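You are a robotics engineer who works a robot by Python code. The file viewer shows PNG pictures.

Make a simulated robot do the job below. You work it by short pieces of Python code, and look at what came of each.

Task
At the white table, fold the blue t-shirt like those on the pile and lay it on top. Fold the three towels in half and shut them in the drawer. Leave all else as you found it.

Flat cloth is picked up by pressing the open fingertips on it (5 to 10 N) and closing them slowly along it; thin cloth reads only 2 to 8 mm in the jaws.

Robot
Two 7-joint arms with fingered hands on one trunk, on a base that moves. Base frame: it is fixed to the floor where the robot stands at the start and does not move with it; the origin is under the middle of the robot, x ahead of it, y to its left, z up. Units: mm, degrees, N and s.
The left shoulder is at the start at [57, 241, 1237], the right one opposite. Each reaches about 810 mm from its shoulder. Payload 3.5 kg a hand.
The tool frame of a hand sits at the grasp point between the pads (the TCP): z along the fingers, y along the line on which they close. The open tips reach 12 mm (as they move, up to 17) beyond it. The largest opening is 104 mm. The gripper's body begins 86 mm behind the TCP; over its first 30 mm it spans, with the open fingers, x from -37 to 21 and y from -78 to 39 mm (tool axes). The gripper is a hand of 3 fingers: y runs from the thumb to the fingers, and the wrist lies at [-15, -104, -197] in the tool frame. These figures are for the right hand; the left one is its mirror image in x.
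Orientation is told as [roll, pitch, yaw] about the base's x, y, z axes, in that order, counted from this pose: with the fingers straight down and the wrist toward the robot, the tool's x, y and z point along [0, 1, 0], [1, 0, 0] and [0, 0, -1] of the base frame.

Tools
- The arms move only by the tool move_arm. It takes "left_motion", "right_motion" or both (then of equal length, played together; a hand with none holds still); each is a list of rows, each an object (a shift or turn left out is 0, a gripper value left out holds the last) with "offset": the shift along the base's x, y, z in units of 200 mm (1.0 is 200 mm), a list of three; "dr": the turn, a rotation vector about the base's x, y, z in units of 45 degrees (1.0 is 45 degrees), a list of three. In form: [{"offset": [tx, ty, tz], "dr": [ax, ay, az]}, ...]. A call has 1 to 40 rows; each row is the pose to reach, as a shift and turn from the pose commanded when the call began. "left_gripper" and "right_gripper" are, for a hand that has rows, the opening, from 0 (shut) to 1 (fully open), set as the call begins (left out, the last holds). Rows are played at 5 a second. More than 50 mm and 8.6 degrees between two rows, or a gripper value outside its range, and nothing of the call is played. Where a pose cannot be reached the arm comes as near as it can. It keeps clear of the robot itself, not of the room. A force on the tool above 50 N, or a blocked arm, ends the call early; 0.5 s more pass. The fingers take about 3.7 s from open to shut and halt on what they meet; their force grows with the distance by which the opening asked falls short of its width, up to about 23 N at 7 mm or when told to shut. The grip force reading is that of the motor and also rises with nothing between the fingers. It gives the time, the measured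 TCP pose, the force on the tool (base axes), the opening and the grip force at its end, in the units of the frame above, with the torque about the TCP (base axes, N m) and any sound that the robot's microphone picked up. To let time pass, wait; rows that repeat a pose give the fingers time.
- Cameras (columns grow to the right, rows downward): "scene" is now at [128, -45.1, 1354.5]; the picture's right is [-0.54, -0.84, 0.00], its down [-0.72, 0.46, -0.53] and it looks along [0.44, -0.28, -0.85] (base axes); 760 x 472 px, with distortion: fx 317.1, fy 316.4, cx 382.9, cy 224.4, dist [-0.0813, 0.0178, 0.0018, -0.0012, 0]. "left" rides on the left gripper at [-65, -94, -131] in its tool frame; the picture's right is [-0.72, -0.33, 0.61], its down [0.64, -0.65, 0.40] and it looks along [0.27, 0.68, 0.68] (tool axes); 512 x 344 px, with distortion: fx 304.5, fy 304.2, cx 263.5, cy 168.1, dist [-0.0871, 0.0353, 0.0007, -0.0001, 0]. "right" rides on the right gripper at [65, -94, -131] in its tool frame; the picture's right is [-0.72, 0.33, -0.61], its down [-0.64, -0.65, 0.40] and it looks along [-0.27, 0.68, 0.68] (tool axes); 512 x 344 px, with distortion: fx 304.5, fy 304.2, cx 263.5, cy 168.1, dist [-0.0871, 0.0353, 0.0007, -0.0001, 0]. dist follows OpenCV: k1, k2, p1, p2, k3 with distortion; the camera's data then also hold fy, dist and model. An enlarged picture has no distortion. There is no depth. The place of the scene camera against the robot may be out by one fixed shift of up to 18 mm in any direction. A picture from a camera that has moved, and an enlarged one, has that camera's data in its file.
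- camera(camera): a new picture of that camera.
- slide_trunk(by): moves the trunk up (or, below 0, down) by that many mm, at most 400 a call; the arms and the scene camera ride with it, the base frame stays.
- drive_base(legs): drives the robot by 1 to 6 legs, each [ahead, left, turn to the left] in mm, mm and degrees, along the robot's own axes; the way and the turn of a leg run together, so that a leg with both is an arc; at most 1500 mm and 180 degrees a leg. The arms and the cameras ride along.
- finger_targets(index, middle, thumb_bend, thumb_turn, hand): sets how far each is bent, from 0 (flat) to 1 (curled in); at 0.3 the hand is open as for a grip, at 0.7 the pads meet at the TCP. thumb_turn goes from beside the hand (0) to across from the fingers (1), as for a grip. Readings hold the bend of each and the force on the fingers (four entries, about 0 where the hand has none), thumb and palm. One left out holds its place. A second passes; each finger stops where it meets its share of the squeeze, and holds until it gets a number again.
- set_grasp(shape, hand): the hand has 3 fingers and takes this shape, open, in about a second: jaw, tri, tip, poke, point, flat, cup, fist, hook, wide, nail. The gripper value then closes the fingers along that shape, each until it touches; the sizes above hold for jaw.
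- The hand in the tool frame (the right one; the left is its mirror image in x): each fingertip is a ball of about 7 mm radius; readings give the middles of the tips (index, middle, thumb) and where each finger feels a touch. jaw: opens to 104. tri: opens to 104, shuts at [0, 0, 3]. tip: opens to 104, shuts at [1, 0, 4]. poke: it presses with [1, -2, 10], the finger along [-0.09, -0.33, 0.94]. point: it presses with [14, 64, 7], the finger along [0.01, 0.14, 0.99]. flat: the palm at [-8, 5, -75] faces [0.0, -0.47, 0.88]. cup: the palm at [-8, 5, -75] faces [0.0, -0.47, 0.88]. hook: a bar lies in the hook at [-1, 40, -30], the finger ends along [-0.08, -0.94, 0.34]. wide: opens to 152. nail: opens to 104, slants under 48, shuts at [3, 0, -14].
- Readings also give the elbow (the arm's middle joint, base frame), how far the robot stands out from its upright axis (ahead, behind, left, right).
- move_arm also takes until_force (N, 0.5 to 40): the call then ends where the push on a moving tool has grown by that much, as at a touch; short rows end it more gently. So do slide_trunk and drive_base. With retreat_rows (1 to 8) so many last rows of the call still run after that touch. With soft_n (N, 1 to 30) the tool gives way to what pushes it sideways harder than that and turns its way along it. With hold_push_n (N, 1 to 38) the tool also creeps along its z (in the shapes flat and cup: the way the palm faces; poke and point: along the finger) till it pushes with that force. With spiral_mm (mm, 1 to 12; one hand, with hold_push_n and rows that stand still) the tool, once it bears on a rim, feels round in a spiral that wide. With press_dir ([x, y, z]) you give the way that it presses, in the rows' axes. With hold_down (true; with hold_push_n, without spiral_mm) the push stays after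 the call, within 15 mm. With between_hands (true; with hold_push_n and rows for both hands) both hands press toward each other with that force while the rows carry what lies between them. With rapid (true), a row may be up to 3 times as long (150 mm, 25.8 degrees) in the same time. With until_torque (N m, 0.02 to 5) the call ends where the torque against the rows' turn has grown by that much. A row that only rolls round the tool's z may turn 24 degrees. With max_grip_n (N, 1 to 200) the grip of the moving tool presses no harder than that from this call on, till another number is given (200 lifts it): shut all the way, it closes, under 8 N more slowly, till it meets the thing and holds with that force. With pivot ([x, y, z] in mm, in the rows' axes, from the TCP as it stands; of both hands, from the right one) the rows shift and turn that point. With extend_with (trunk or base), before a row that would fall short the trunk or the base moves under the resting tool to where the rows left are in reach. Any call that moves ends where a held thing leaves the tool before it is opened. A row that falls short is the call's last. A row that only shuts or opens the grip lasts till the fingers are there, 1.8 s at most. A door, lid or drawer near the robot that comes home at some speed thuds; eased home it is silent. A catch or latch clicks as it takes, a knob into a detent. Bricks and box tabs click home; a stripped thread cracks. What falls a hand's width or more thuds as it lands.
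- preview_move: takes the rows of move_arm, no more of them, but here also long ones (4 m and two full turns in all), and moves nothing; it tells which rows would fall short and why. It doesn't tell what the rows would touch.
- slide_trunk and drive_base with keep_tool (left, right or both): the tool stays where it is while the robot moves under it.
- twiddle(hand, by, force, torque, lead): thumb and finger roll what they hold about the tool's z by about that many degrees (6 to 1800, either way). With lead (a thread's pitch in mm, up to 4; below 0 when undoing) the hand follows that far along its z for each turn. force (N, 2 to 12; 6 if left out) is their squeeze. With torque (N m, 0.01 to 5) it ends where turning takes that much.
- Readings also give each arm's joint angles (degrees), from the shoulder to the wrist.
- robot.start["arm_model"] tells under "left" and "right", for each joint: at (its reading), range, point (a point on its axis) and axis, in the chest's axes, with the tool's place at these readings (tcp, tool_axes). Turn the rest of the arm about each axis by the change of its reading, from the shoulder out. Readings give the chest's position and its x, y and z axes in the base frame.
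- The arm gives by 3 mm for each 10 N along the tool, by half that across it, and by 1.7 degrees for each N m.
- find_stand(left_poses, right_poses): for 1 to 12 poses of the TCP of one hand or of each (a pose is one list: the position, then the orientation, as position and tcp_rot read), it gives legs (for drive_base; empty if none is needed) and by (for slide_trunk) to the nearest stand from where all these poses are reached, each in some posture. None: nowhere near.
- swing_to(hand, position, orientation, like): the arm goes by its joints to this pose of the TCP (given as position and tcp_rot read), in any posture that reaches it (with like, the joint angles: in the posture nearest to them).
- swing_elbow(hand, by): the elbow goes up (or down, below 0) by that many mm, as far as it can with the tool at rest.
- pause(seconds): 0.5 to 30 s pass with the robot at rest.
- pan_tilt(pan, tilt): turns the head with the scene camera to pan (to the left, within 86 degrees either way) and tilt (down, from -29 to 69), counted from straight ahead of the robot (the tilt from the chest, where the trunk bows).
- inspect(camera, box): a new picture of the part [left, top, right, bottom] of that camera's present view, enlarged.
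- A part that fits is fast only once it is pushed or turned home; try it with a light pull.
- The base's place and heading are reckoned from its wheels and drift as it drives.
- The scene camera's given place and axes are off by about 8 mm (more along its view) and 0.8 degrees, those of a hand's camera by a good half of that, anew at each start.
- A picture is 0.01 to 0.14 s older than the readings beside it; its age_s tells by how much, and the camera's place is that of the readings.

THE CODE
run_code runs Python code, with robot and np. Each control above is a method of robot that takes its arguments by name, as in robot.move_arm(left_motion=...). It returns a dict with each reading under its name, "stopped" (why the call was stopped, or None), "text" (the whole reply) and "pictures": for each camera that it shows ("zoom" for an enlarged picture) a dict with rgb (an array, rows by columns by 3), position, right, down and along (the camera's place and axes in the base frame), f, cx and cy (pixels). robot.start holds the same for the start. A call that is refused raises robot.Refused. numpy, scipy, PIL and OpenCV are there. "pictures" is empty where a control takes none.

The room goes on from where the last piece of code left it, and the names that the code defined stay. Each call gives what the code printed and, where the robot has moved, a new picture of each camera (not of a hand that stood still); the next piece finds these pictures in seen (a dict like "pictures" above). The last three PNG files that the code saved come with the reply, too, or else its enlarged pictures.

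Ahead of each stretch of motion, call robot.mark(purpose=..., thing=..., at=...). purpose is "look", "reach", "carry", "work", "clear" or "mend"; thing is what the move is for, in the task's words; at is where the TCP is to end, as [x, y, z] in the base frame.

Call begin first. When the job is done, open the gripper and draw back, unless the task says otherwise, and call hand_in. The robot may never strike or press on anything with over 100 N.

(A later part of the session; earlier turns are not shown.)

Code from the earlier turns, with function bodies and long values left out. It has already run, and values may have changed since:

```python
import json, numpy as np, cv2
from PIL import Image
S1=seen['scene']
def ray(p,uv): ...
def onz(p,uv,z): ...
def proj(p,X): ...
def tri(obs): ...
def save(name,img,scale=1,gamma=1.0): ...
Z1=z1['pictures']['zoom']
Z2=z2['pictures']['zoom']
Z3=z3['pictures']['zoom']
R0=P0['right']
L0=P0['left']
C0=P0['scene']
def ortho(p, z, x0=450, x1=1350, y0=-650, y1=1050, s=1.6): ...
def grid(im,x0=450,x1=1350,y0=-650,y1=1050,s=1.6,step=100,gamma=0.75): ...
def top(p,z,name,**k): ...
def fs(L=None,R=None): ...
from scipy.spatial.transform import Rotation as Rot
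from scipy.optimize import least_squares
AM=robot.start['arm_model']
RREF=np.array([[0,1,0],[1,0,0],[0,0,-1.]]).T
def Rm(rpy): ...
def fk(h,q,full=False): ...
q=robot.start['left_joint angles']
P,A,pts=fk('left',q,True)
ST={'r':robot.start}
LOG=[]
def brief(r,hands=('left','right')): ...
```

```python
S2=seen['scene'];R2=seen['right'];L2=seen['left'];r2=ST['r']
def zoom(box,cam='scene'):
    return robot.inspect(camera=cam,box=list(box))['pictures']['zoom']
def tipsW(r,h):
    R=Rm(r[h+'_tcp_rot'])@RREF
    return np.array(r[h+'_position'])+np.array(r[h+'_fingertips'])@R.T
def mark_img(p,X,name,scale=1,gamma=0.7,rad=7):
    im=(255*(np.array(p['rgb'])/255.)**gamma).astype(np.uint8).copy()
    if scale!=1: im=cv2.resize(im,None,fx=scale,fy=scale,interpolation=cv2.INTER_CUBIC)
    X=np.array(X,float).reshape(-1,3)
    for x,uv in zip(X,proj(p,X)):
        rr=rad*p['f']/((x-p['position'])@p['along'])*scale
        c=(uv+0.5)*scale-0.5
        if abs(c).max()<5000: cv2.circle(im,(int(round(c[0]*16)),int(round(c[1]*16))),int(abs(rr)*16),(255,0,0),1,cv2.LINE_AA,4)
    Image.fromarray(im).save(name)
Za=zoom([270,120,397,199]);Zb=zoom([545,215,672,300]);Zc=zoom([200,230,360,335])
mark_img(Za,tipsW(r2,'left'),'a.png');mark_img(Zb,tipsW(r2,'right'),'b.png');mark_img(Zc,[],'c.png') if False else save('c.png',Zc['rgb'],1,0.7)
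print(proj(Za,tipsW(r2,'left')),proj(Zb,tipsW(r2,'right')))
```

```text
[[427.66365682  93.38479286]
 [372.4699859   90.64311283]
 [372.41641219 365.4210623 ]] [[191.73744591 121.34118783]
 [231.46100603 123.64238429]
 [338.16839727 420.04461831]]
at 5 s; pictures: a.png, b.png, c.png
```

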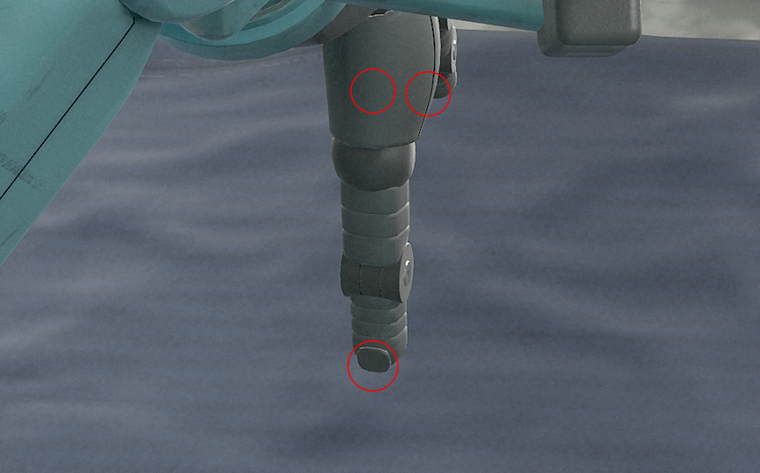

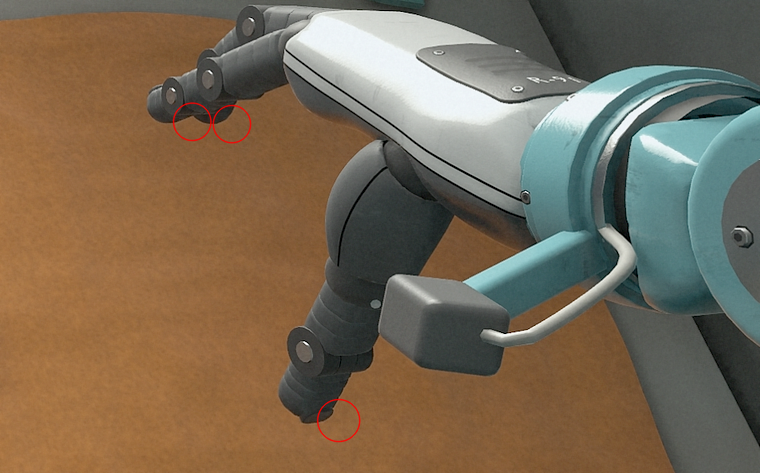

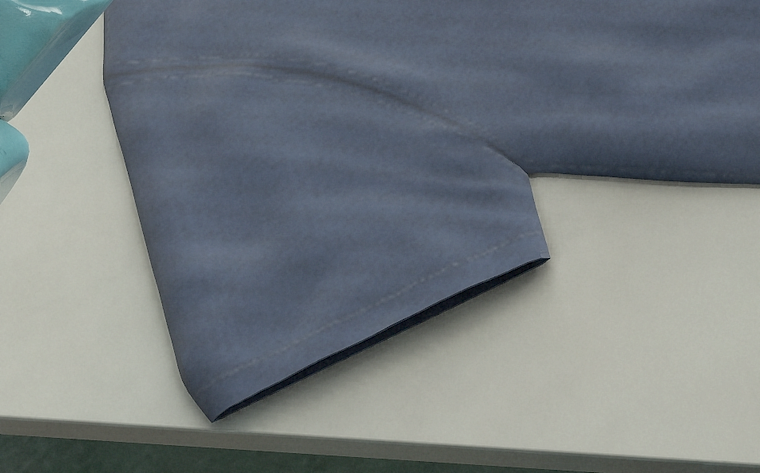

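```python
def corr(p,par,shift=None,base=None):
    # par: rotvec(deg, camera axes), translation (camera axes)
    B=np.stack([p['right'],p['down'],p['along']],1)
    B2=B@Rot.from_rotvec(np.radians(par[:3])).as_matrix()
    pos=p['position']+B@par[3:6]
    if shift is not None: pos=pos+shift
    if base is not None:
        c=np.array([288,120,0.]);Rz=Rm([0,0,base[2]]);pos=Rz@(pos-c)+c+[base[0],base[1],0];B2=Rz@B2
    q=dict(p);q['position']=pos;q['right'],q['down'],q['along']=B2.T
    return q
V={'Z1':(Z1,'s',0),'Z2':(Z2,'s',0),'Z3':(Z3,'s',0),'C0':(C0,'s',0),'S1':(S1,'s',0),'L0':(L0,'l',0),'R0':(R0,'r',0),'S2':(S2,'s',1),'R2':(R2,'r',1),'L2':(L2,'l',1),'Za':(Za,'s',1),'Zb':(Zb,'s',1),'Zc':(Zc,'s',1)}
FE={'hemN':{'Z2':(218,247),'C0':(291.3,166.5),'L0':(476,78),'S2':(503,278),'R2':(29,139)},
'hemF':{'Z2':(225,42),'C0':(242.5,71.5),'S2':(479,129.5)},
'orFL':{'Z2':(262,169),'C0':(292,121.5),'L0':(430,1),'S2':(517,218),'R2':(213,91)},
'teNL':{'Z2':(259,147),'C0':(284,111),'S2':(513,202),'R2':(230,69)},
'teFL':{'Z2':(273,52),'C0':(266,65),'S2':(505,133),'R2':(305,23)},
'teNR':{'Z2':(455,186),'C0':(368,89.5),'R0':(341,68)},
'orNL':{'Z2':(273,328),'C0':(333,184.5),'S2':(544,331)},
'orNR':{'Z2':(529,369),'C0':(423,143),'S2':(673,330)},
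'slFi':{'L0':(196,82),'L2':(261,101),'C0':(120,103),'Z3':(382,64)},
'slNi':{'Z3':(241,357),'C0':(137,246),'Zc':(550,259)},
'tFR':{'S2':(585,110),'Z2':(432,31),'C0':(329,27),'R0':(378,25)},
'tFL':{'S2':(154,97),'Z1':(464,58)},
'labBL':{'Z2':(233,368),'R0':(75,36),'C0':(329,211.5)},
'labBR':{'Z2':(371,397),'R0':(178.5,132.5),'C0':(381,189.5)},
'drBR':{'Z2':(464,440),'R0':(230,210)}}
tl,tr=tipsW(r2,'left'),tipsW(r2,'right');tl0,tr0=tipsW(robot.start,'left'),tipsW(robot.start,'right')
KN=[('Za',tl[2],(377,347)),('Za',tl[0],(432,75)),('Zb',tr[0],(166,104)),('Zb',tr[1],(212,105)),('Zb',tr[2],(303,398)),('Z3',tl0[2],(375,362)),('Z2',tl0[2],(17,224)),('Z2',tr0[0],(536,415)),
 ('R0',tr0[0],(281,156)),('R0',tr0[1],(298,172)),('L0',tl0[0],(257,158)),('L0',tl0[1],(240,175))]
names=list(FE)
X0=np.array([tri([(V[v][0],uv) for v,uv in FE[n].items()])[0] for n in names])
def cam_of(v,x,usebase=True):
    p,k,b=V[v]
    par={'s':x[0:6],'l':x[9:15],'r':x[15:21]}[k]
    return corr(p,par,x[6:9] if k=='s' else None,x[21:24] if (b and usebase) else None)
def res(x):
    X=x[24:].reshape(-1,3);o=[]
    cams={v:cam_of(v,x) for v in V}
    for n,Xi in zip(names,X):
        for v,uv in FE[n].items(): o+=list((proj(cams[v],Xi)[0]-uv)/(max(1,V[v][0]['f']/600)*0.9))
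    for v,Xi,uv in KN:
        c=cam_of(v,x,False);d=(Xi-c['position'])@c['along']
        o+=list((proj(c,Xi)[0]-uv)*d/c['f']/1.3)
    o+=list(x[0:3]/0.6)+list(x[3:6]/[5,5,8])+list(x[6:9]/8)+list(x[9:12]/.35)+list(x[12:15]/3)+list(x[15:18]/.35)+list(x[18:21]/3)+list(x[21:24]/[5,5,.4])
    zs=X[:12,2]-np.array([5,5,5,5,5,5,5,5,5,5,0,0]);o+=list((zs-zs.mean())/2.5)
    return np.array(o)
sol=least_squares(res,np.r_[np.zeros(24),X0.ravel()],loss='soft_l1')
x=sol.x;np.set_printoptions(precision=2,suppress=True,linewidth=160)
print(x[:24],np.sqrt(np.mean(sol.fun**2)),abs(sol.fun).max())
for n,Xi in zip(names,x[24:].reshape(-1,3)):print(n,Xi)
CAL=x[:24].copy()
```

```text
[ -0.41  -0.47  -0.35   2.4    3.63 -12.    -2.31  -3.93   2.6    0.11  -0.17  -0.    -5.22  -0.82   2.64  -0.33  -0.13   0.2   -2.28  -0.7   -0.56  -1.48
  -0.31   0.19] 0.5812998287386765 1.7401141674553593
hemN [ 702.06 -135.82  758.62]
hemF [1192.03 -161.78  759.4 ]
orFL [ 862.42 -203.1   757.94]
teNL [ 910.15 -200.98  759.72]
teFL [1177.67 -241.97  758.72]
teNR [ 875.46 -465.06  758.16]
orNL [ 590.88 -195.27  758.59]
orNR [ 587.67 -463.69  759.66]
slFi [1261.09  227.45  759.4 ]
slNi [675.76 256.86 758.94]
tFR [1310.21 -542.12  755.16]
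tFL [1384.57  932.64  753.87]
labBL [ 580.31 -168.12  678.73]
labBR [ 569.72 -325.91  680.11]
drBR [ 559.92 -446.99  634.68]
at 5 s; pictures: none, as the robot has not moved
```

```python
def cal(p,k='s'):
    par={'s':CAL[0:6],'l':CAL[9:15],'r':CAL[15:21]}[k]
    return corr(p,par,CAL[6:9] if k=='s' else None)
top(cal(S2),758,'a.png',x0=500,x1=1400,y0=-560,y1=1000,s=1.4)
top(cal(S1),785,'b.png',x0=600,x1=1150,y0=500,y1=1000,s=0.7,step=50)
print('near sleeve',onz(cal(Zc),[(213,421),(550,259),(528,176),(105,80),(186,388)],758))
print('hem',onz(cal(S2),[(503,278),(479,129.5)],758))
print('table front',onz(cal(Zc),[(0,416),(759,451)],753),onz(cal(S2),[(697,349)],753))
print('collar',onz(cal(Z1),[(565,283),(631,205)],758), onz(cal(Z3),[(66,186),(123,118),(382,64)],758))
for z in (775,785,795): print('pile',z,onz(cal(Z1),[(127,335),(160,378),(291,409),(378,382),(547,207),(345,172)],z).tolist())
print('pile low',onz(cal(Z1),[(175,381),(299,416),(386,397),(562,226)],765).tolist())
```

```text
near sleeve [[601.  395.4 758. ]
 [678.2 256.2 758. ]
 [721.4 272.6 758. ]
 [774.5 497.6 758. ]
 [615.6 411.5 758. ]]
hem [[ 704.9 -136.2  758. ]
 [1193.3 -167.2  758. ]]
table front [[604.  493.6 753. ]
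 [591.2 153.9 753. ]] [[ 550.8 -504.   753. ]]
collar [[ 906.1  549.4  758. ]
 [1058.9  540.7  758. ]] [[ 904.9  549.5  758. ]
 [1059.6  541.4  758. ]
 [1263.3  228.5  758. ]]
pile 775 [[731.7, 910.7, 775.0], [683.1, 835.1, 775.0], [668.1, 691.3, 775.0], [714.6, 635.9, 775.0], [1013.2, 616.7, 775.0], [1039.7, 882.5, 775.0]]
pile 785 [[722.0, 895.9, 785.0], [674.3, 821.5, 785.0], [659.6, 680.1, 785.0], [705.3, 625.6, 785.0], [999.0, 606.7, 785.0], [1025.0, 868.2, 785.0]]
pile 795 [[712.4, 881.1, 795.0], [665.5, 808.0, 795.0], [651.0, 668.9, 795.0], [695.9, 615.3, 795.0], [984.7, 596.8, 795.0], [1010.4, 853.8, 795.0]]
pile low [[690.8, 831.9, 765.0], [669.9, 689.7, 765.0], [706.8, 627.4, 765.0], [994.8, 592.9, 765.0]]
at 5 s; pictures: a.png, b.png
```

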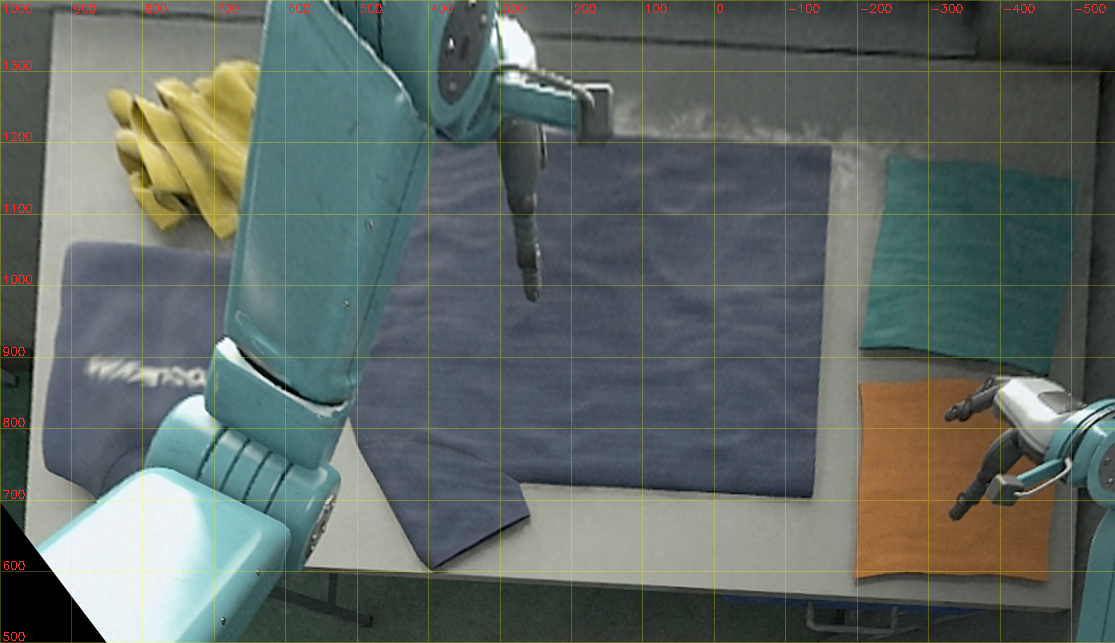

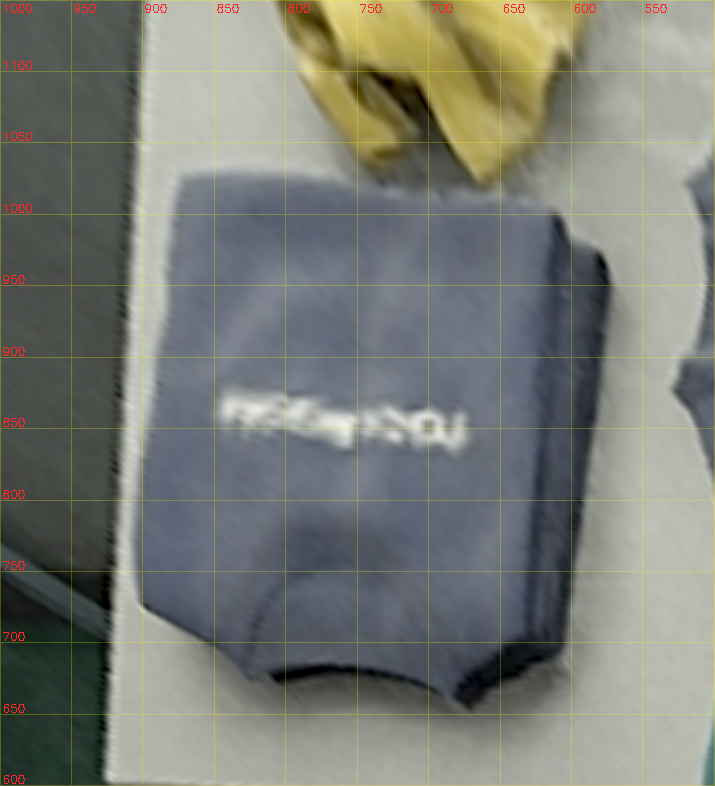

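```python
from scipy.interpolate import PchipInterpolator
def pose(h,r=None):
    r=r or ST['r']; return np.array(r[h+'_position'],float),np.array(r[h+'_tcp_rot'],float)
def mkrows(h,pts,rots=None,start=None):
    p0,e0=start if start is not None else pose(h)
    R0=Rm(e0);rows=[]
    for i,p in enumerate(pts):
        row={'offset':[float(v) for v in (np.array(p)-p0)/200]}
        if rots is not None:
            row['dr']=[float(v) for v in Rot.from_matrix(Rm(rots[i])@R0.T).as_rotvec(degrees=True)/45]
        rows.append(row)
    return rows
def curve(h,way,start=None):
    # way: list of [x,y,z] or [x,y,z,r,p,y]; returns function of s in 0..1 and an effort length
    p0,e0=start if start is not None else pose(h)
    W=[np.r_[p0,e0]]
    for w in way:
        w=np.array(w,float); W.append(w if len(w)==6 else np.r_[w,W[-1][3:]])
    return np.array(W)
def plan(ways,step=42,dstep=7.5,ease=True,n=None):
    Ws={h:curve(h,w) for h,w in ways.items()}
    seg=np.max([np.maximum(np.linalg.norm(np.diff(W[:,:3],axis=0),axis=1)/step,np.linalg.norm(np.diff(W[:,3:],axis=0),axis=1)/dstep) for W in Ws.values()],0)
    seg=np.maximum(seg,1e-3);t=np.r_[0,np.cumsum(seg)]
    F={h:PchipInterpolator(t,W) if len(t)>2 else (lambda s,W=W:W[0]+np.outer(s/t[-1],W[1]-W[0])) for h,W in Ws.items()}
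    N=n or max(1,int(np.ceil(t[-1]))+(1 if ease and t[-1]>1.5 else 0))
    while True:
        w=np.ones(N)
        if ease and N>=3: w[0]=0.55;w[-1]=0.45
        s=np.cumsum(w)/w.sum()*t[-1]
        out={h:f(s) for h,f in F.items()};ok=True
        for h,P in out.items():
            Q=np.vstack([Ws[h][0],P])
            if np.linalg.norm(np.diff(Q[:,:3],axis=0),axis=1).max()>49: ok=False
            Rs=Rot.from_euler('xyz',Q[:,3:],degrees=True)
            if np.degrees((Rs[1:]*Rs[:-1].inv()).magnitude()).max()>8.4: ok=False
        if ok: return out
        N+=1
def go(left=None,right=None,lg=None,rg=None,step=42,dstep=7.5,n=None,hold=0,preview=False,ease=True,**kw):
    ways={h:w for h,w in(('left',left),('right',right)) if w is not None}
    out=plan(ways,step,dstep,ease,n);a={}
    for h,P in out.items():
        if hold: P=np.vstack([P]+[P[-1:]]*hold)
        a[h+'_motion']=mkrows(h,P[:,:3],P[:,3:])
    if preview:
        t=robot.preview_move(**a)['text'];print(len(P),'rows:',t);return t
    if lg is not None: a['left_gripper']=lg
    if rg is not None: a['right_gripper']=rg
    return brief(robot.move_arm(**a,**kw),list(ways))
LA=[[700,340,900,0,0,-3],[648,388,800,0,0,-3]];RA=[[730,-170,835,0,0,-3],[742,-113,800,0,0,-3]]
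go(LA,RA,preview=True)
robot.mark(purpose="reach",thing="blue t-shirt (near sleeve and hem corner)",at=[648,388,800])
r=go(LA,RA,lg=0.43,rg=0.43)
```

```text
10 rows: every row is in reach
left fingertips at the last pose, as now bent (base frame): [[705.0, 379.0, 797.0], [707.0, 396.0, 796.0], [589.0, 391.0, 798.0]]
right fingertips at the last pose, as now bent (base frame): [[800.0, -110.0, 797.0], [800.0, -127.0, 796.0], [683.0, -110.0, 798.0]]
t=7.4 stopped=None base=[288.2, 120.1, -0.3] chest=[321.5, 121.2, 1238.6] trunk=[-333.0, 421.0]
  left: p=[647.7, 388.2, 799.6] rot=[-0.1, -0.3, -2.9] F=[-0.7, -0.3, 0.6] w=45.4 g=0.1 tips=[[-5.9, 28.8, 4.5], [11.4, 29.8, 4.4], [0.0, -30.4, 3.7]] ff=[0.1, 0.1, 0.0, 0.1, 0.0, 0.0] q=[-6.7, 48.1, -23.9, 125.6, 9.9, -60.3, 45.2]
  right: p=[741.8, -113.1, 800.0] rot=[-0.1, 0.1, -3.2] F=[0.1, 0.0, 0.4] w=44.6 g=0.1 tips=[[5.9, 28.8, 3.9], [-11.1, 30.4, 4.2], [0.8, -30.5, 3.1]] ff=[0.0, 0.1, 0.0, 0.1, 0.1, 0.0] q=[6.7, 16.5, -13.0, 109.9, 3.7, -71.7, 21.4]
  left joints allow a turn about the tool's z of: [240.0, -100.0] | right joints allow a turn about the tool's z of: [50.0, -210.0]
at 7 s; pictures: scene, right, left
```

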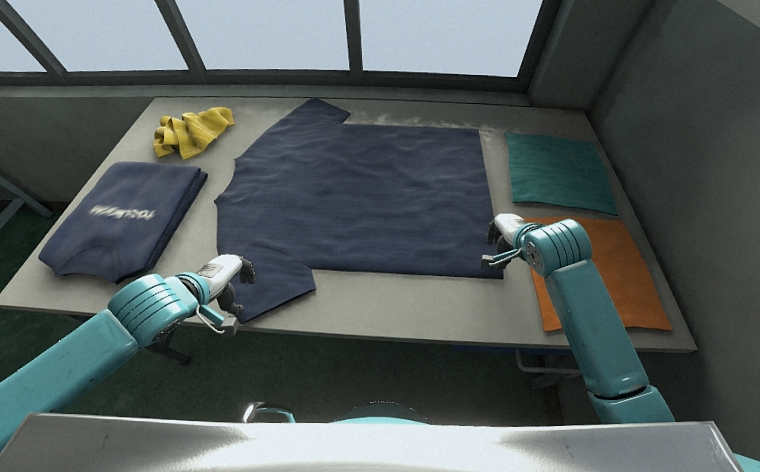

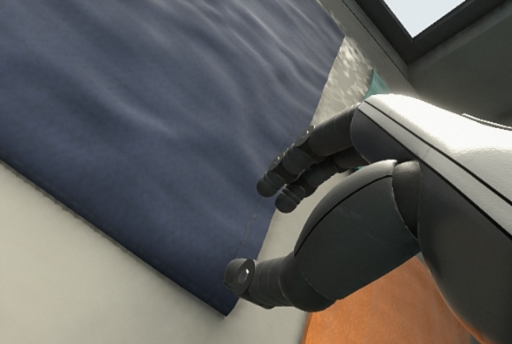

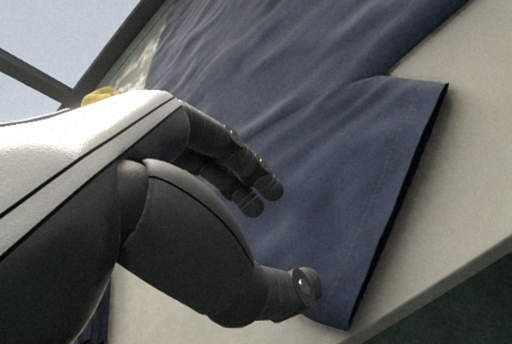

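```python
S3=seen['scene'];r3=ST['r']
def land(r,h,z=758):
    T=tipsW(r,h).copy();T[:,2]=z;return T
for h,k,nm in(('left','l','a.png'),('right','r','b.png')):
    mark_img(cal(seen[h],k),np.vstack([tipsW(r3,h),land(r3,h)]),nm,2)
print(onz(cal(seen['left'],'l'),[(348,329),(448,83),(385,75)],757),onz(cal(seen['right'],'r'),[(226,316),(345,36)],757))
top(cal(S3),758,'c.png',x0=500,x1=1400,y0=-560,y1=1000,s=1.4)
print(onz(cal(S3),[(312,97),(350,112.5),(343,123),(234,160),(214,200)],758))
print(tri([(cal(Z1),(547,207)),(cal(S3),(200,166))]),tri([(cal(Z1),(127,335)),(cal(S3),(39,257))]))
```

```text
[[597.6 397.1 757. ]
 [676.  257.9 757. ]
 [718.4 274.7 757. ]] [[ 701.9 -133.7  757. ]
 [1192.3 -167.1  757. ]]
[[1359.3  361.   758. ]
 [1272.   227.5  758. ]
 [1219.   245.2  758. ]
 [1059.8  539.3  758. ]
 [ 915.3  550.2  758. ]]
(array([1039.8,  634.1,  756.2]), [1.0, 1.0]) (array([741.9, 925.9, 764. ]), [0.6, 0.6])
at 7 s; pictures: a.png, b.png, c.png
```

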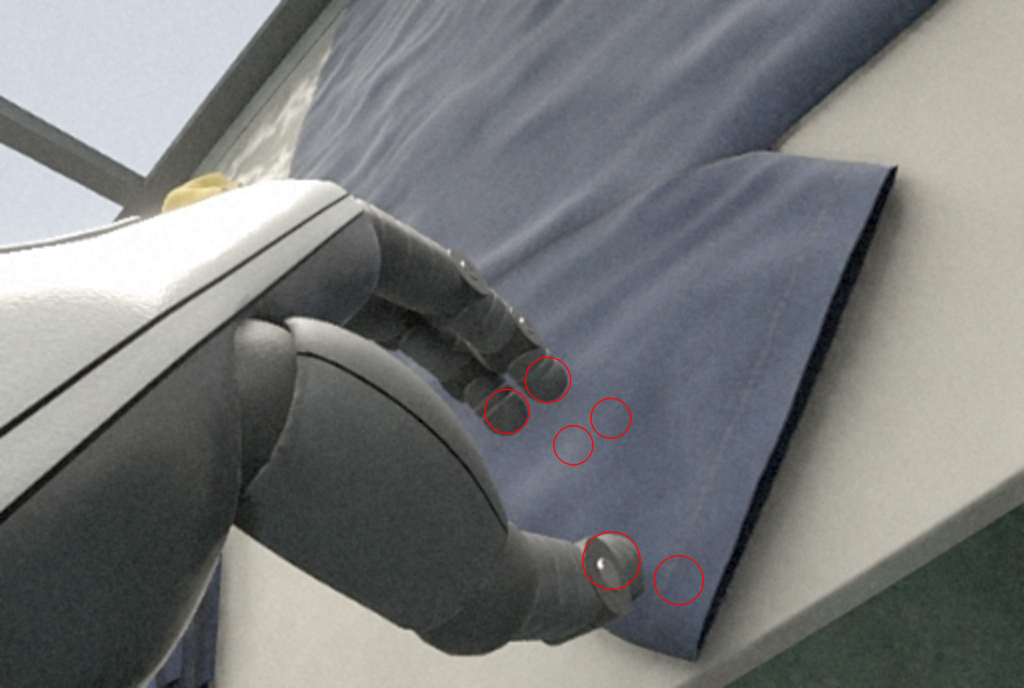

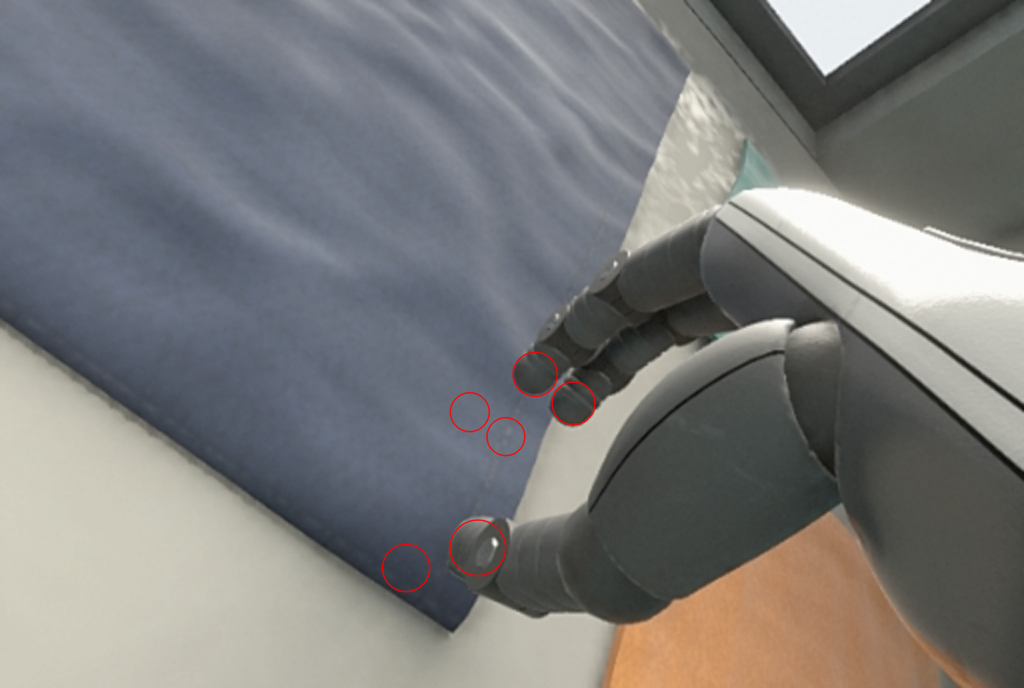

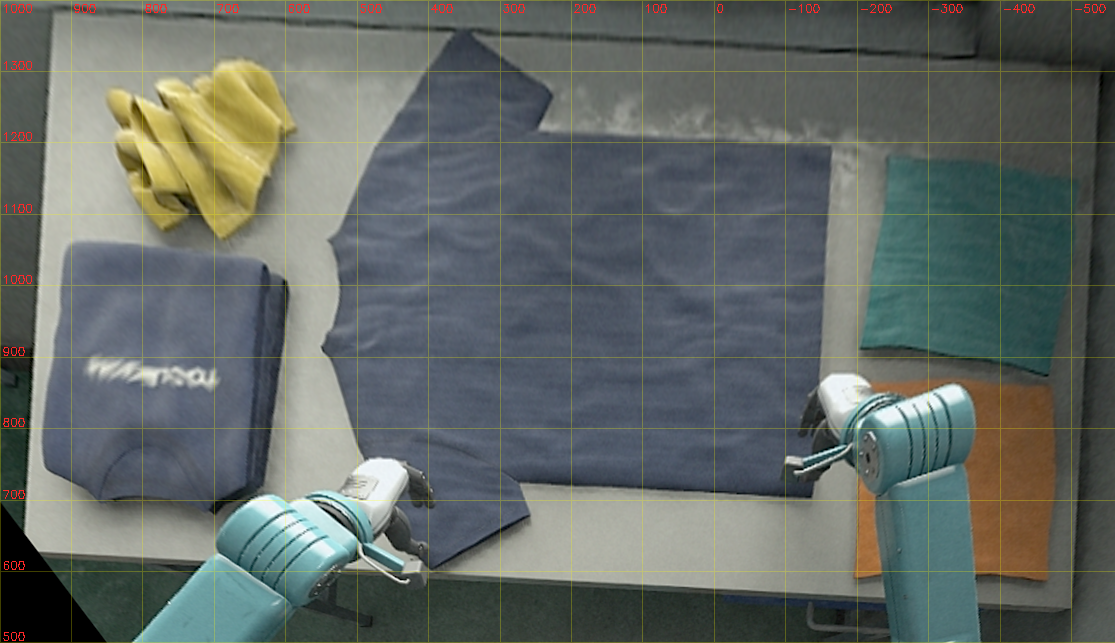

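```python
robot.mark(purpose="reach",thing="blue t-shirt (near sleeve and hem corner)",at=[645,388,764])
r=go([[645,387,771,0,0,-3]],[[742,-113,771,0,0,-3]],step=20)
def still(n): return [{'offset':[0,0,0]}]*n
r=brief(robot.move_arm(left_motion=still(5),right_motion=still(5),hold_push_n=7))
```

```text
t=8.3 stopped=None base=[288.2, 120.1, -0.3] chest=[321.5, 121.3, 1238.6] trunk=[-333.0, 421.0]
  left: p=[645.3, 386.4, 771.2] rot=[-0.1, 0.3, -3.4] F=[-0.3, 0.4, 0.8] w=45.4 g=0.0 tips=[[-5.9, 28.8, 4.5], [11.4, 29.8, 4.4], [0.0, -30.4, 3.7]] ff=[0.0, 0.0, 0.1, 0.0, 0.0, 0.0] q=[-6.9, 45.8, -25.7, 120.6, 7.8, -56.4, 44.2]
  right: p=[742.2, -112.8, 771.2] rot=[-0.1, 0.0, -2.6] F=[0.1, -0.1, 0.4] w=44.6 g=0.1 tips=[[5.9, 28.8, 3.9], [-11.1, 30.4, 4.2], [0.8, -30.5, 3.1]] ff=[0.0, 0.0, 0.0, 0.1, 0.1, 0.0] q=[5.9, 16.1, -13.6, 104.8, 3.1, -65.7, 21.2]
  left joints allow a turn about the tool's z of: [260.0, -100.0] | right joints allow a turn about the tool's z of: [40.0, -200.0]
t=9.8 stopped=None base=[288.2, 120.1, -0.3] chest=[320.8, 121.3, 1238.7] trunk=[-333.0, 421.0]
  left: p=[645.8, 386.4, 762.8] rot=[-0.1, -0.1, -3.4] F=[0.1, 1.7, 8.3] w=45.1 g=0.0 tips=[[-5.9, 28.8, 4.5], [10.9, 29.4, 4.0], [0.2, -31.2, 2.9]] ff=[0.0, 0.0, 0.0, 0.1, 0.1, 0.0] q=[-7.1, 44.9, -26.0, 118.9, 6.7, -54.7, 44.1]
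  right: p=[742.9, -112.8, 762.7] rot=[-0.1, -0.4, -2.7] F=[0.3, -0.6, 6.4] w=44.8 g=0.1 tips=[[5.9, 28.8, 3.9], [-11.3, 28.7, 2.8], [0.8, -30.5, 3.1]] ff=[0.1, 0.1, 0.0, 0.1, 0.0, 0.0] q=[5.6, 15.8, -13.7, 103.1, 2.5, -63.4, 21.3]
  left joints allow a turn about the tool's z of: [260.0, -100.0] | right joints allow a turn about the tool's z of: [40.0, -200.0]
at 10 s; pictures: scene, right, left
```

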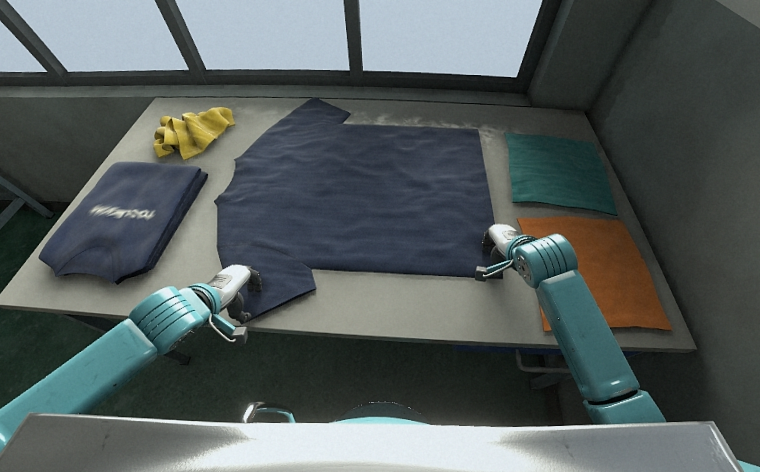

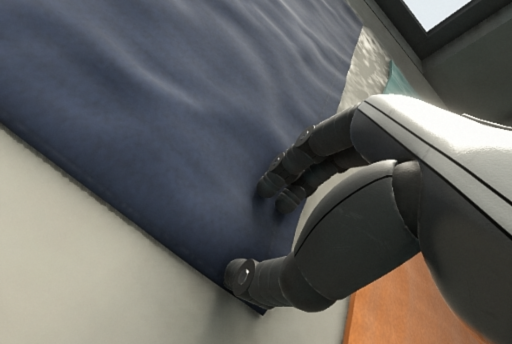

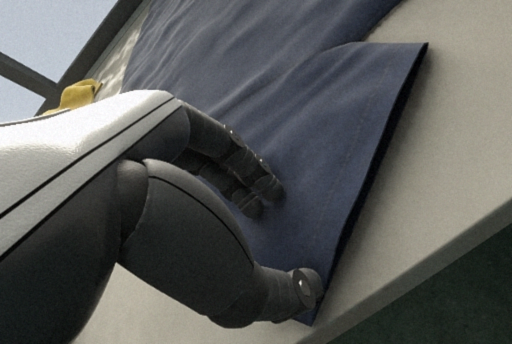

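```python
robot.mark(purpose="work",thing="blue t-shirt (pinch near side)",at=[645,387,762])
r=brief(robot.move_arm(left_motion=still(9),right_motion=still(9),left_gripper=0,right_gripper=0,hold_push_n=7))
a=zoom([180,130,400,330],'left');b=zoom([170,140,390,340],'right')
```

```text
t=14.3 stopped=None base=[288.2, 120.1, -0.3] chest=[320.8, 121.1, 1238.6] trunk=[-333.0, 421.0]
  left: p=[645.8, 386.3, 763.8] rot=[-0.2, 0.0, -3.4] F=[0.1, -0.3, 6.9] w=0.0 g=23.6 tips=[[-7.4, 4.2, 4.3], [11.5, 3.8, 4.4], [0.0, -7.0, 4.1]] ff=[0.0, 0.0, 0.0, 0.0, 0.0, 0.0] q=[-7.0, 45.0, -26.0, 119.0, 7.0, -54.9, 44.0]
  right: p=[742.7, -112.8, 763.6] rot=[0.0, -0.2, -2.7] F=[-1.2, -0.4, 7.0] w=0.0 g=23.7 tips=[[6.8, 5.3, 5.1], [-9.9, 4.3, 4.3], [0.5, -9.4, 3.2]] ff=[0.1, 0.0, 0.0, 0.0, 0.0, 0.0] q=[5.8, 15.8, -13.7, 103.2, 2.7, -63.9, 21.2]
  left joints allow a turn about the tool's z of: [260.0, -100.0] | right joints allow a turn about the tool's z of: [40.0, -200.0]
at 14 s; pictures: scene, right, left, 074_zoom.png, 075_zoom.png
```

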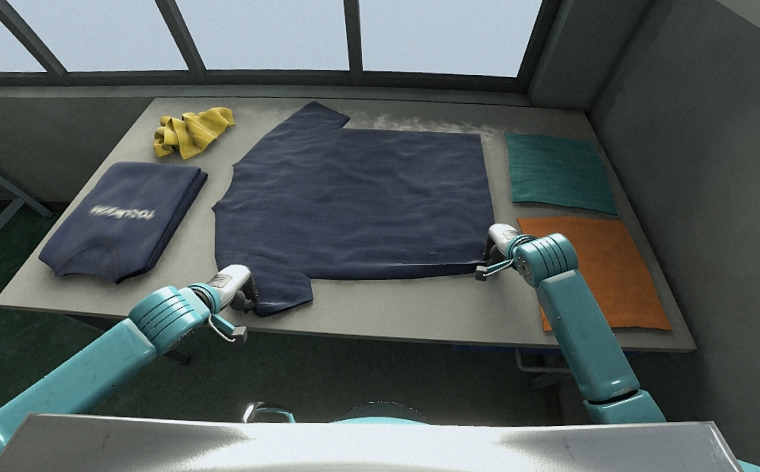

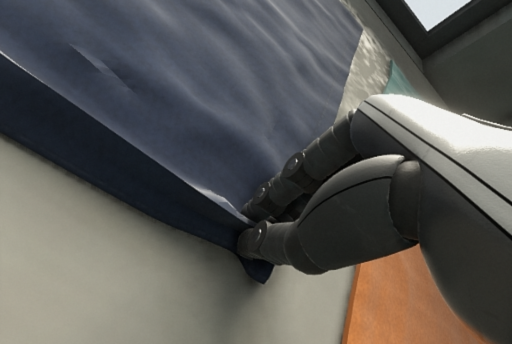

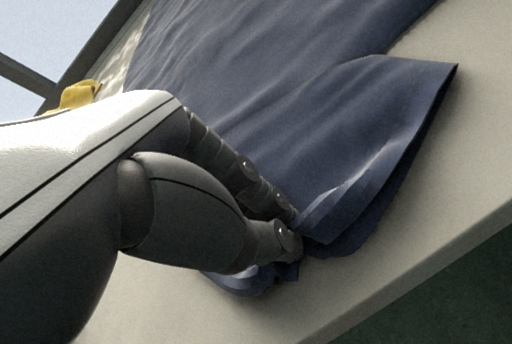

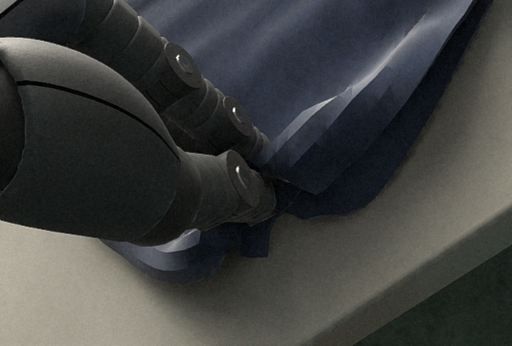

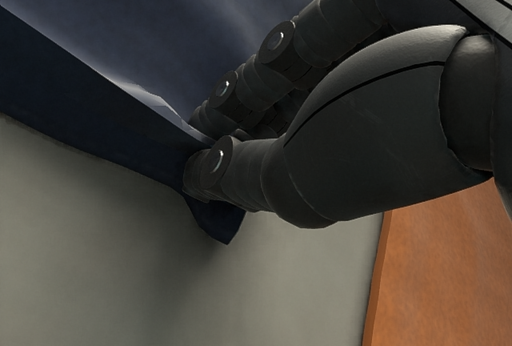

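```python
eu=np.array([np.cos(np.radians(-2.9)),np.sin(np.radians(-2.9)),0]);ev=np.array([-eu[1],eu[0],0]);ez=np.array([0,0,1.])
pl,el=pose('left');pr,er=pose('right')
LW=[pl+ez*12-eu*8,pl+ez*22-eu*80,pl+ez*26-eu*175];RW=[pr+ez*12-eu*8,pr+ez*20-eu*80,pr+ez*22-eu*175]
t=go(LW,RW,step=22,preview=True)
if 'every row' in t:
    robot.mark(purpose="work",thing="blue t-shirt (draw it nearer)",at=list(LW[-1]))
    r=go(LW,RW,step=22)
    S4=robot.camera(camera='scene')['pictures']['scene']
    top(cal(S4),757,'c.png',x0=400,x1=1300,y0=-360,y1=800,s=1.2)
```

```text
10 rows: every row is in reach
left fingertips at the last pose, as now bent (base frame): [[474.0, 388.0, 782.0], [475.0, 406.0, 782.0], [463.0, 396.0, 783.0]]
right fingertips at the last pose, as now bent (base frame): [[572.0, -97.0, 777.0], [570.0, -114.0, 778.0], [557.0, -104.0, 778.0]]
t=16.9 stopped=None base=[288.2, 120.1, -0.3] chest=[321.6, 121.3, 1238.3] trunk=[-333.0, 421.0]
  left: p=[470.4, 395.6, 786.9] rot=[0.3, 0.2, -3.4] F=[0.6, -0.2, -0.1] w=0.0 g=22.9 tips=[[-7.4, 4.2, 4.3], [11.5, 3.8, 4.4], [0.0, -7.0, 4.1]] ff=[0.0, 0.0, 0.0, 0.1, 0.0, 0.0] q=[-53.2, 49.6, -11.6, 138.8, -21.0, -45.6, 60.6]
  right: p=[567.5, -104.2, 782.6] rot=[-0.1, 0.0, -2.7] F=[-0.1, 0.1, 0.2] w=0.0 g=23.1 tips=[[6.8, 5.3, 5.1], [-9.9, 4.3, 4.3], [0.5, -9.4, 3.2]] ff=[0.0, 0.1, 0.0, 0.0, 0.0, 0.0] q=[-28.9, 18.7, -11.6, 133.2, -7.7, -61.3, 27.0]
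  left joints allow a turn about the tool's z of: [50.0, -80.0] | right joints allow a turn about the tool's z of: [30.0, -300.0]
at 17 s; pictures: scene, right, left, c.png
```

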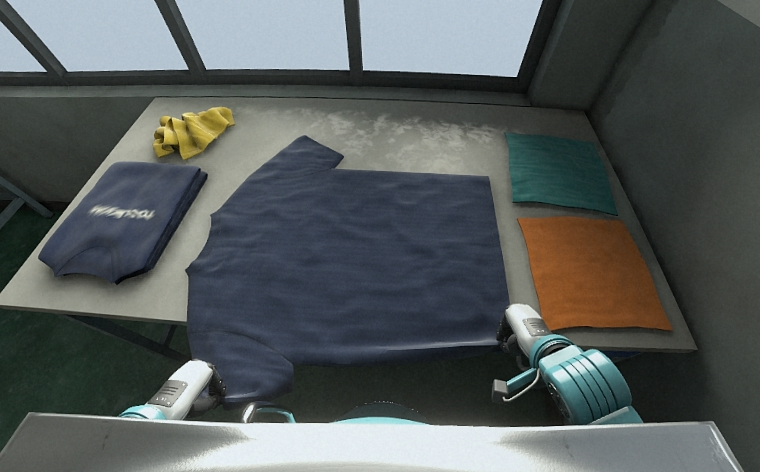

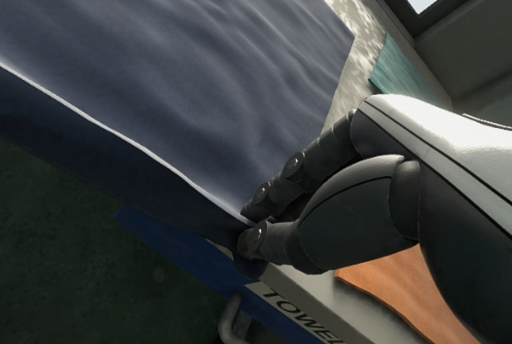

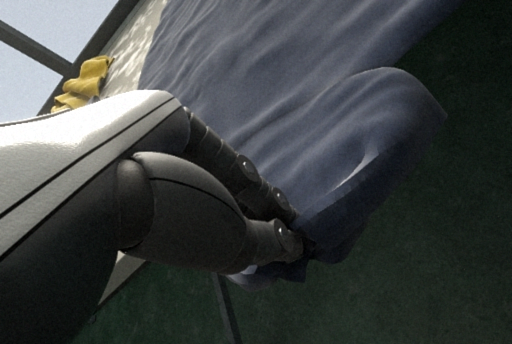

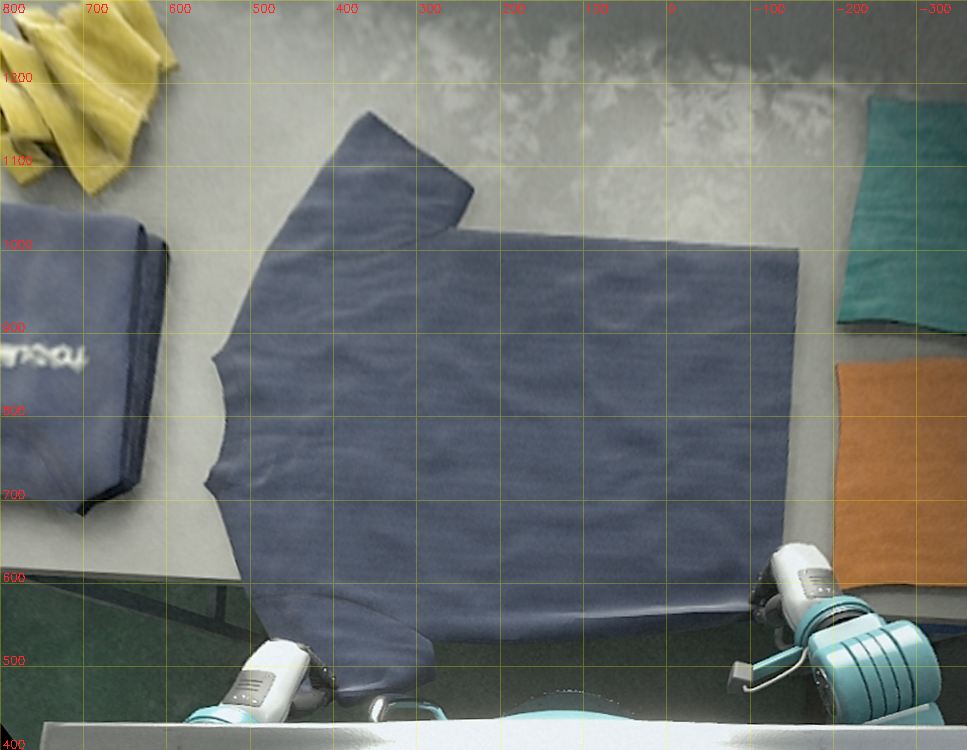

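```python
O=np.array([774,202,0.])
def uv_(p): d=np.array(p)[:3]-O; return np.array([d@eu,d@ev])
def W(u,v,z): return O+eu*u+ev*v+ez*z
def play(L=None,R=None,preview=False,lg=None,rg=None,**kw):
    a={}
    for h,P in(('left',L),('right',R)):
        if P is not None:
            P=np.array(P);a[h+'_motion']=mkrows(h,P[:,:3],P[:,3:] if P.shape[1]==6 else None)
    if preview:
        t=robot.preview_move(**a)['text'];print(t);return t
    if lg is not None: a['left_gripper']=lg
    if rg is not None: a['right_gripper']=rg
    return brief(robot.move_arm(**a,**kw),[h for h in('left','right') if h+'_motion' in a])
def arc(h,u1,z1,hh,n,pitch1,v1=None,yaw1=None):
    p,e=pose(h);u0,v0=uv_(p);v1=v0 if v1 is None else v1;out=[]
    yaw1=e[2] if yaw1 is None else yaw1
    for i in range(1,n+1):
        s=i/n;s=0.6*s+0.4*(3*s*s-2*s**3);th=np.pi*s;f=(1-np.cos(th))/2
        out.append(np.r_[W(u0+(u1-u0)*f,v0+(v1-v0)*f,p[2]+(z1-p[2])*f+hh*np.sin(th)),e[0],e[1]+(pitch1-e[1])*s,e[2]+(yaw1-e[2])*s])
    return np.array(out)
L=arc('left',36,781,138,20,22);R=arc('right',-85,781,38,20,22)
t=play(L,R,preview=True)
if 'every row' in t:
    robot.mark(purpose="work",thing="blue t-shirt (fold near side)",at=list(L[-1,:3]))
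    r=play(L,R)
    S4=robot.camera(camera='scene')['pictures']['scene']
    top(cal(S4),760,'c.png',x0=500,x1=1250,y0=-260,y1=700,s=1.0,step=50)
```

```text
left hand would fall short: row 2, 3, 4, 5, 6, 7, 8, 9, 10, 11, 12 (row 2: joint 4 at its end (1 is at the shoulder); short by 8.0 mm and 0.0 degrees; another posture of the arm reaches the last pose; with extend_with the robot looks for a place from which the rows are in reach)
left fingertips at the last pose, as now bent (base frame): [[820.0, 371.0, 775.0], [821.0, 389.0, 775.0], [811.0, 378.0, 780.0]]
right fingertips at the last pose, as now bent (base frame): [[676.0, -103.0, 774.0], [674.0, -120.0, 775.0], [662.0, -109.0, 780.0]]
at 17 s; pictures: scene
```

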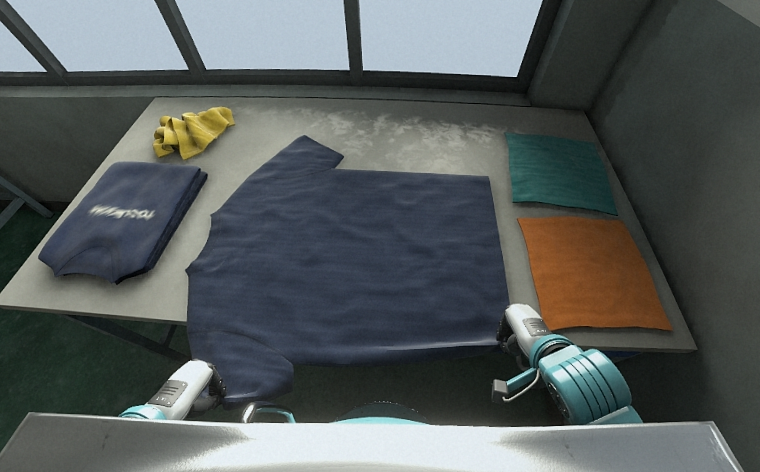

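```python
vl=uv_(pose('left')[0])[1];vr=uv_(pose('right')[0])[1]
def w6(u,v,z,p=0,y=-3,ro=0): return np.r_[W(u,v,z),ro,p,y]
LW=[w6(-268,vl,818,20),w6(-205,vl,880,24),w6(-135,vl,916,24),w6(-55,vl,897,24),w6(10,vl,838,23),w6(36,vl,781,22)]
RW=[w6(-182,vr,797,10),w6(-162,vr,814,14),w6(-136,vr,821,17),w6(-111,vr,815,20),w6(-92,vr,799,22),w6(-85,vr,781,22)]
t=go(LW,RW,step=26,dstep=6,preview=True)
if 'every row' in t:
    robot.mark(purpose="work",thing="blue t-shirt (fold near side)",at=list(LW[-1][:3]))
    r=go(LW,RW,step=26,dstep=6)
    S4=robot.camera(camera='scene')['pictures']['scene']
    top(cal(S4),760,'c.png',x0=500,x1=1250,y0=-260,y1=700,s=1.0,step=50)
```

```text
20 rows: every row is in reach
left fingertips at the last pose, as now bent (base frame): [[820.0, 371.0, 775.0], [821.0, 389.0, 775.0], [811.0, 378.0, 780.0]]
right fingertips at the last pose, as now bent (base frame): [[676.0, -103.0, 774.0], [674.0, -120.0, 775.0], [662.0, -109.0, 780.0]]
t=21.7 stopped=None base=[288.2, 120.1, -0.3] chest=[321.6, 121.2, 1238.7] trunk=[-333.0, 421.0]
  left: p=[818.7, 377.4, 780.7] rot=[-0.2, 22.0, -3.1] F=[-0.5, 0.1, -0.1] w=0.0 g=22.5 tips=[[-7.4, 4.2, 4.3], [11.5, 3.8, 4.4], [0.0, -7.0, 4.1]] ff=[0.0, 0.1, 0.0, 0.0, 0.1, 0.0] q=[42.9, 25.4, -36.9, 68.4, 35.0, -75.2, 18.1]
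  right: p=[673.0, -109.9, 780.2] rot=[0.0, 21.9, -3.2] F=[0.0, -0.4, 0.4] w=0.0 g=23.1 tips=[[6.8, 5.3, 5.1], [-9.9, 4.3, 4.3], [0.5, -9.4, 3.2]] ff=[0.0, 0.0, 0.0, 0.0, 0.1, 0.0] q=[8.8, 15.3, -12.0, 108.2, 11.3, -92.9, 18.8]
  left joints allow a turn about the tool's z of: [50.0, -70.0] | right joints allow a turn about the tool's z of: [70.0, -140.0]
at 22 s; pictures: scene, right, left, c.png
```

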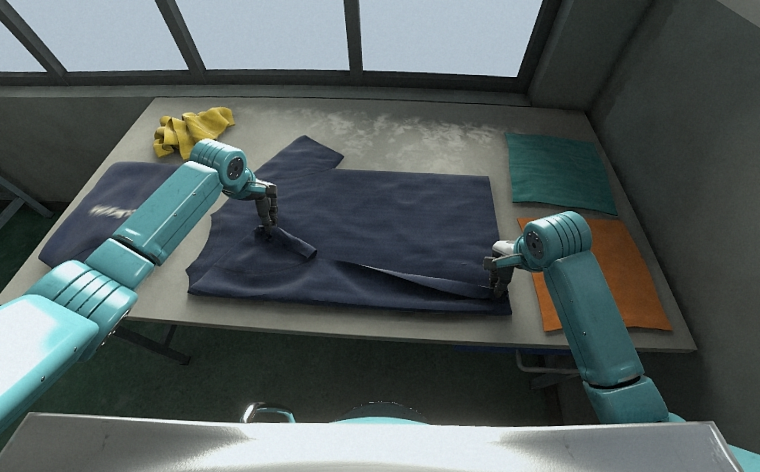

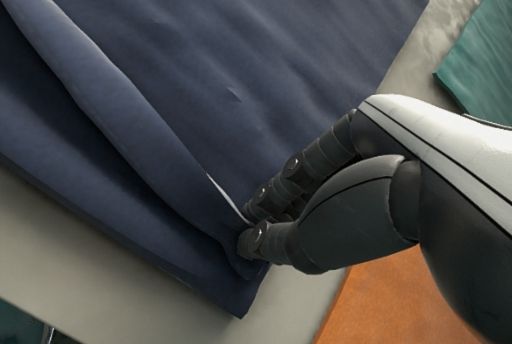

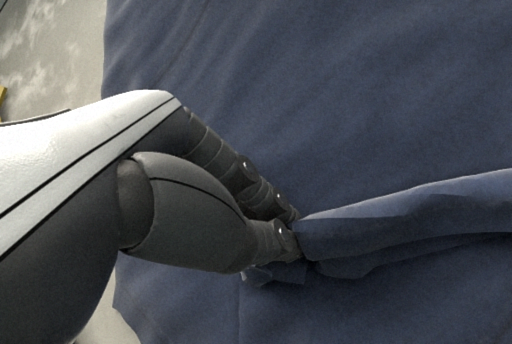

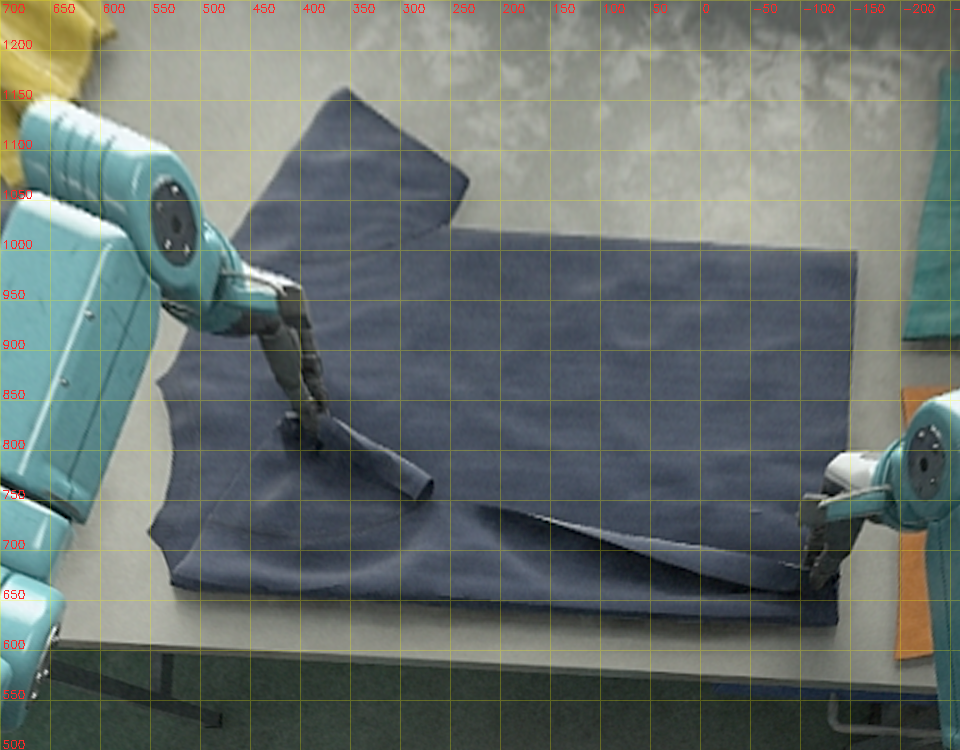

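```python
r=brief(robot.camera(camera='scene')) if False else None
pl,el=pose('left');pr,er=pose('right');print(pl,pr)
robot.mark(purpose="clear",thing="blue t-shirt (near side)",at=list(pl+eu*22))
fw=[0,0,2,6,11,16,22];up=[0,0,1,2,2,2,2];pt=[22,22,21,19,17,14,12]
L=[np.r_[pl+eu*f+ez*u,0,p,-3] for f,u,p in zip(fw,up,pt)];R=[np.r_[pr+eu*f+ez*u,0,p,-3] for f,u,p in zip(fw,up,pt)]
r=play(L,R,lg=0.43,rg=0.43)
S4=robot.camera(camera='scene')['pictures']['scene']
top(cal(S4),760,'c.png',x0=500,x1=1250,y0=-260,y1=700,s=1.0,step=50)
```

```text
[818.7 377.4 780.7] [ 673.  -109.9  780.2]
t=23.6 stopped=None base=[288.2, 120.1, -0.3] chest=[321.5, 121.3, 1238.7] trunk=[-333.0, 421.0]
  left: p=[840.9, 376.4, 783.1] rot=[0.1, 12.3, -2.7] F=[-0.6, 0.4, 0.8] w=45.1 g=0.1 tips=[[-6.3, 29.2, 4.2], [10.8, 30.0, 3.6], [0.5, -31.6, 2.8]] ff=[0.1, 0.0, 0.0, 0.1, 0.1, 0.1] q=[39.8, 26.6, -36.1, 72.9, 30.3, -66.9, 20.9]
  right: p=[694.8, -110.0, 783.1] rot=[0.1, 12.3, -2.7] F=[0.2, -0.3, 0.4] w=45.4 g=0.1 tips=[[6.1, 29.7, 4.5], [-10.7, 29.8, 3.5], [0.1, -31.5, 3.1]] ff=[0.0, 0.0, 0.0, 0.0, 0.0, 0.0] q=[6.0, 15.8, -12.1, 110.6, 8.1, -83.2, 19.1]
  left joints allow a turn about the tool's z of: [60.0, -80.0] | right joints allow a turn about the tool's z of: [60.0, -200.0]
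at 24 s; pictures: scene, right, left, c.png
```

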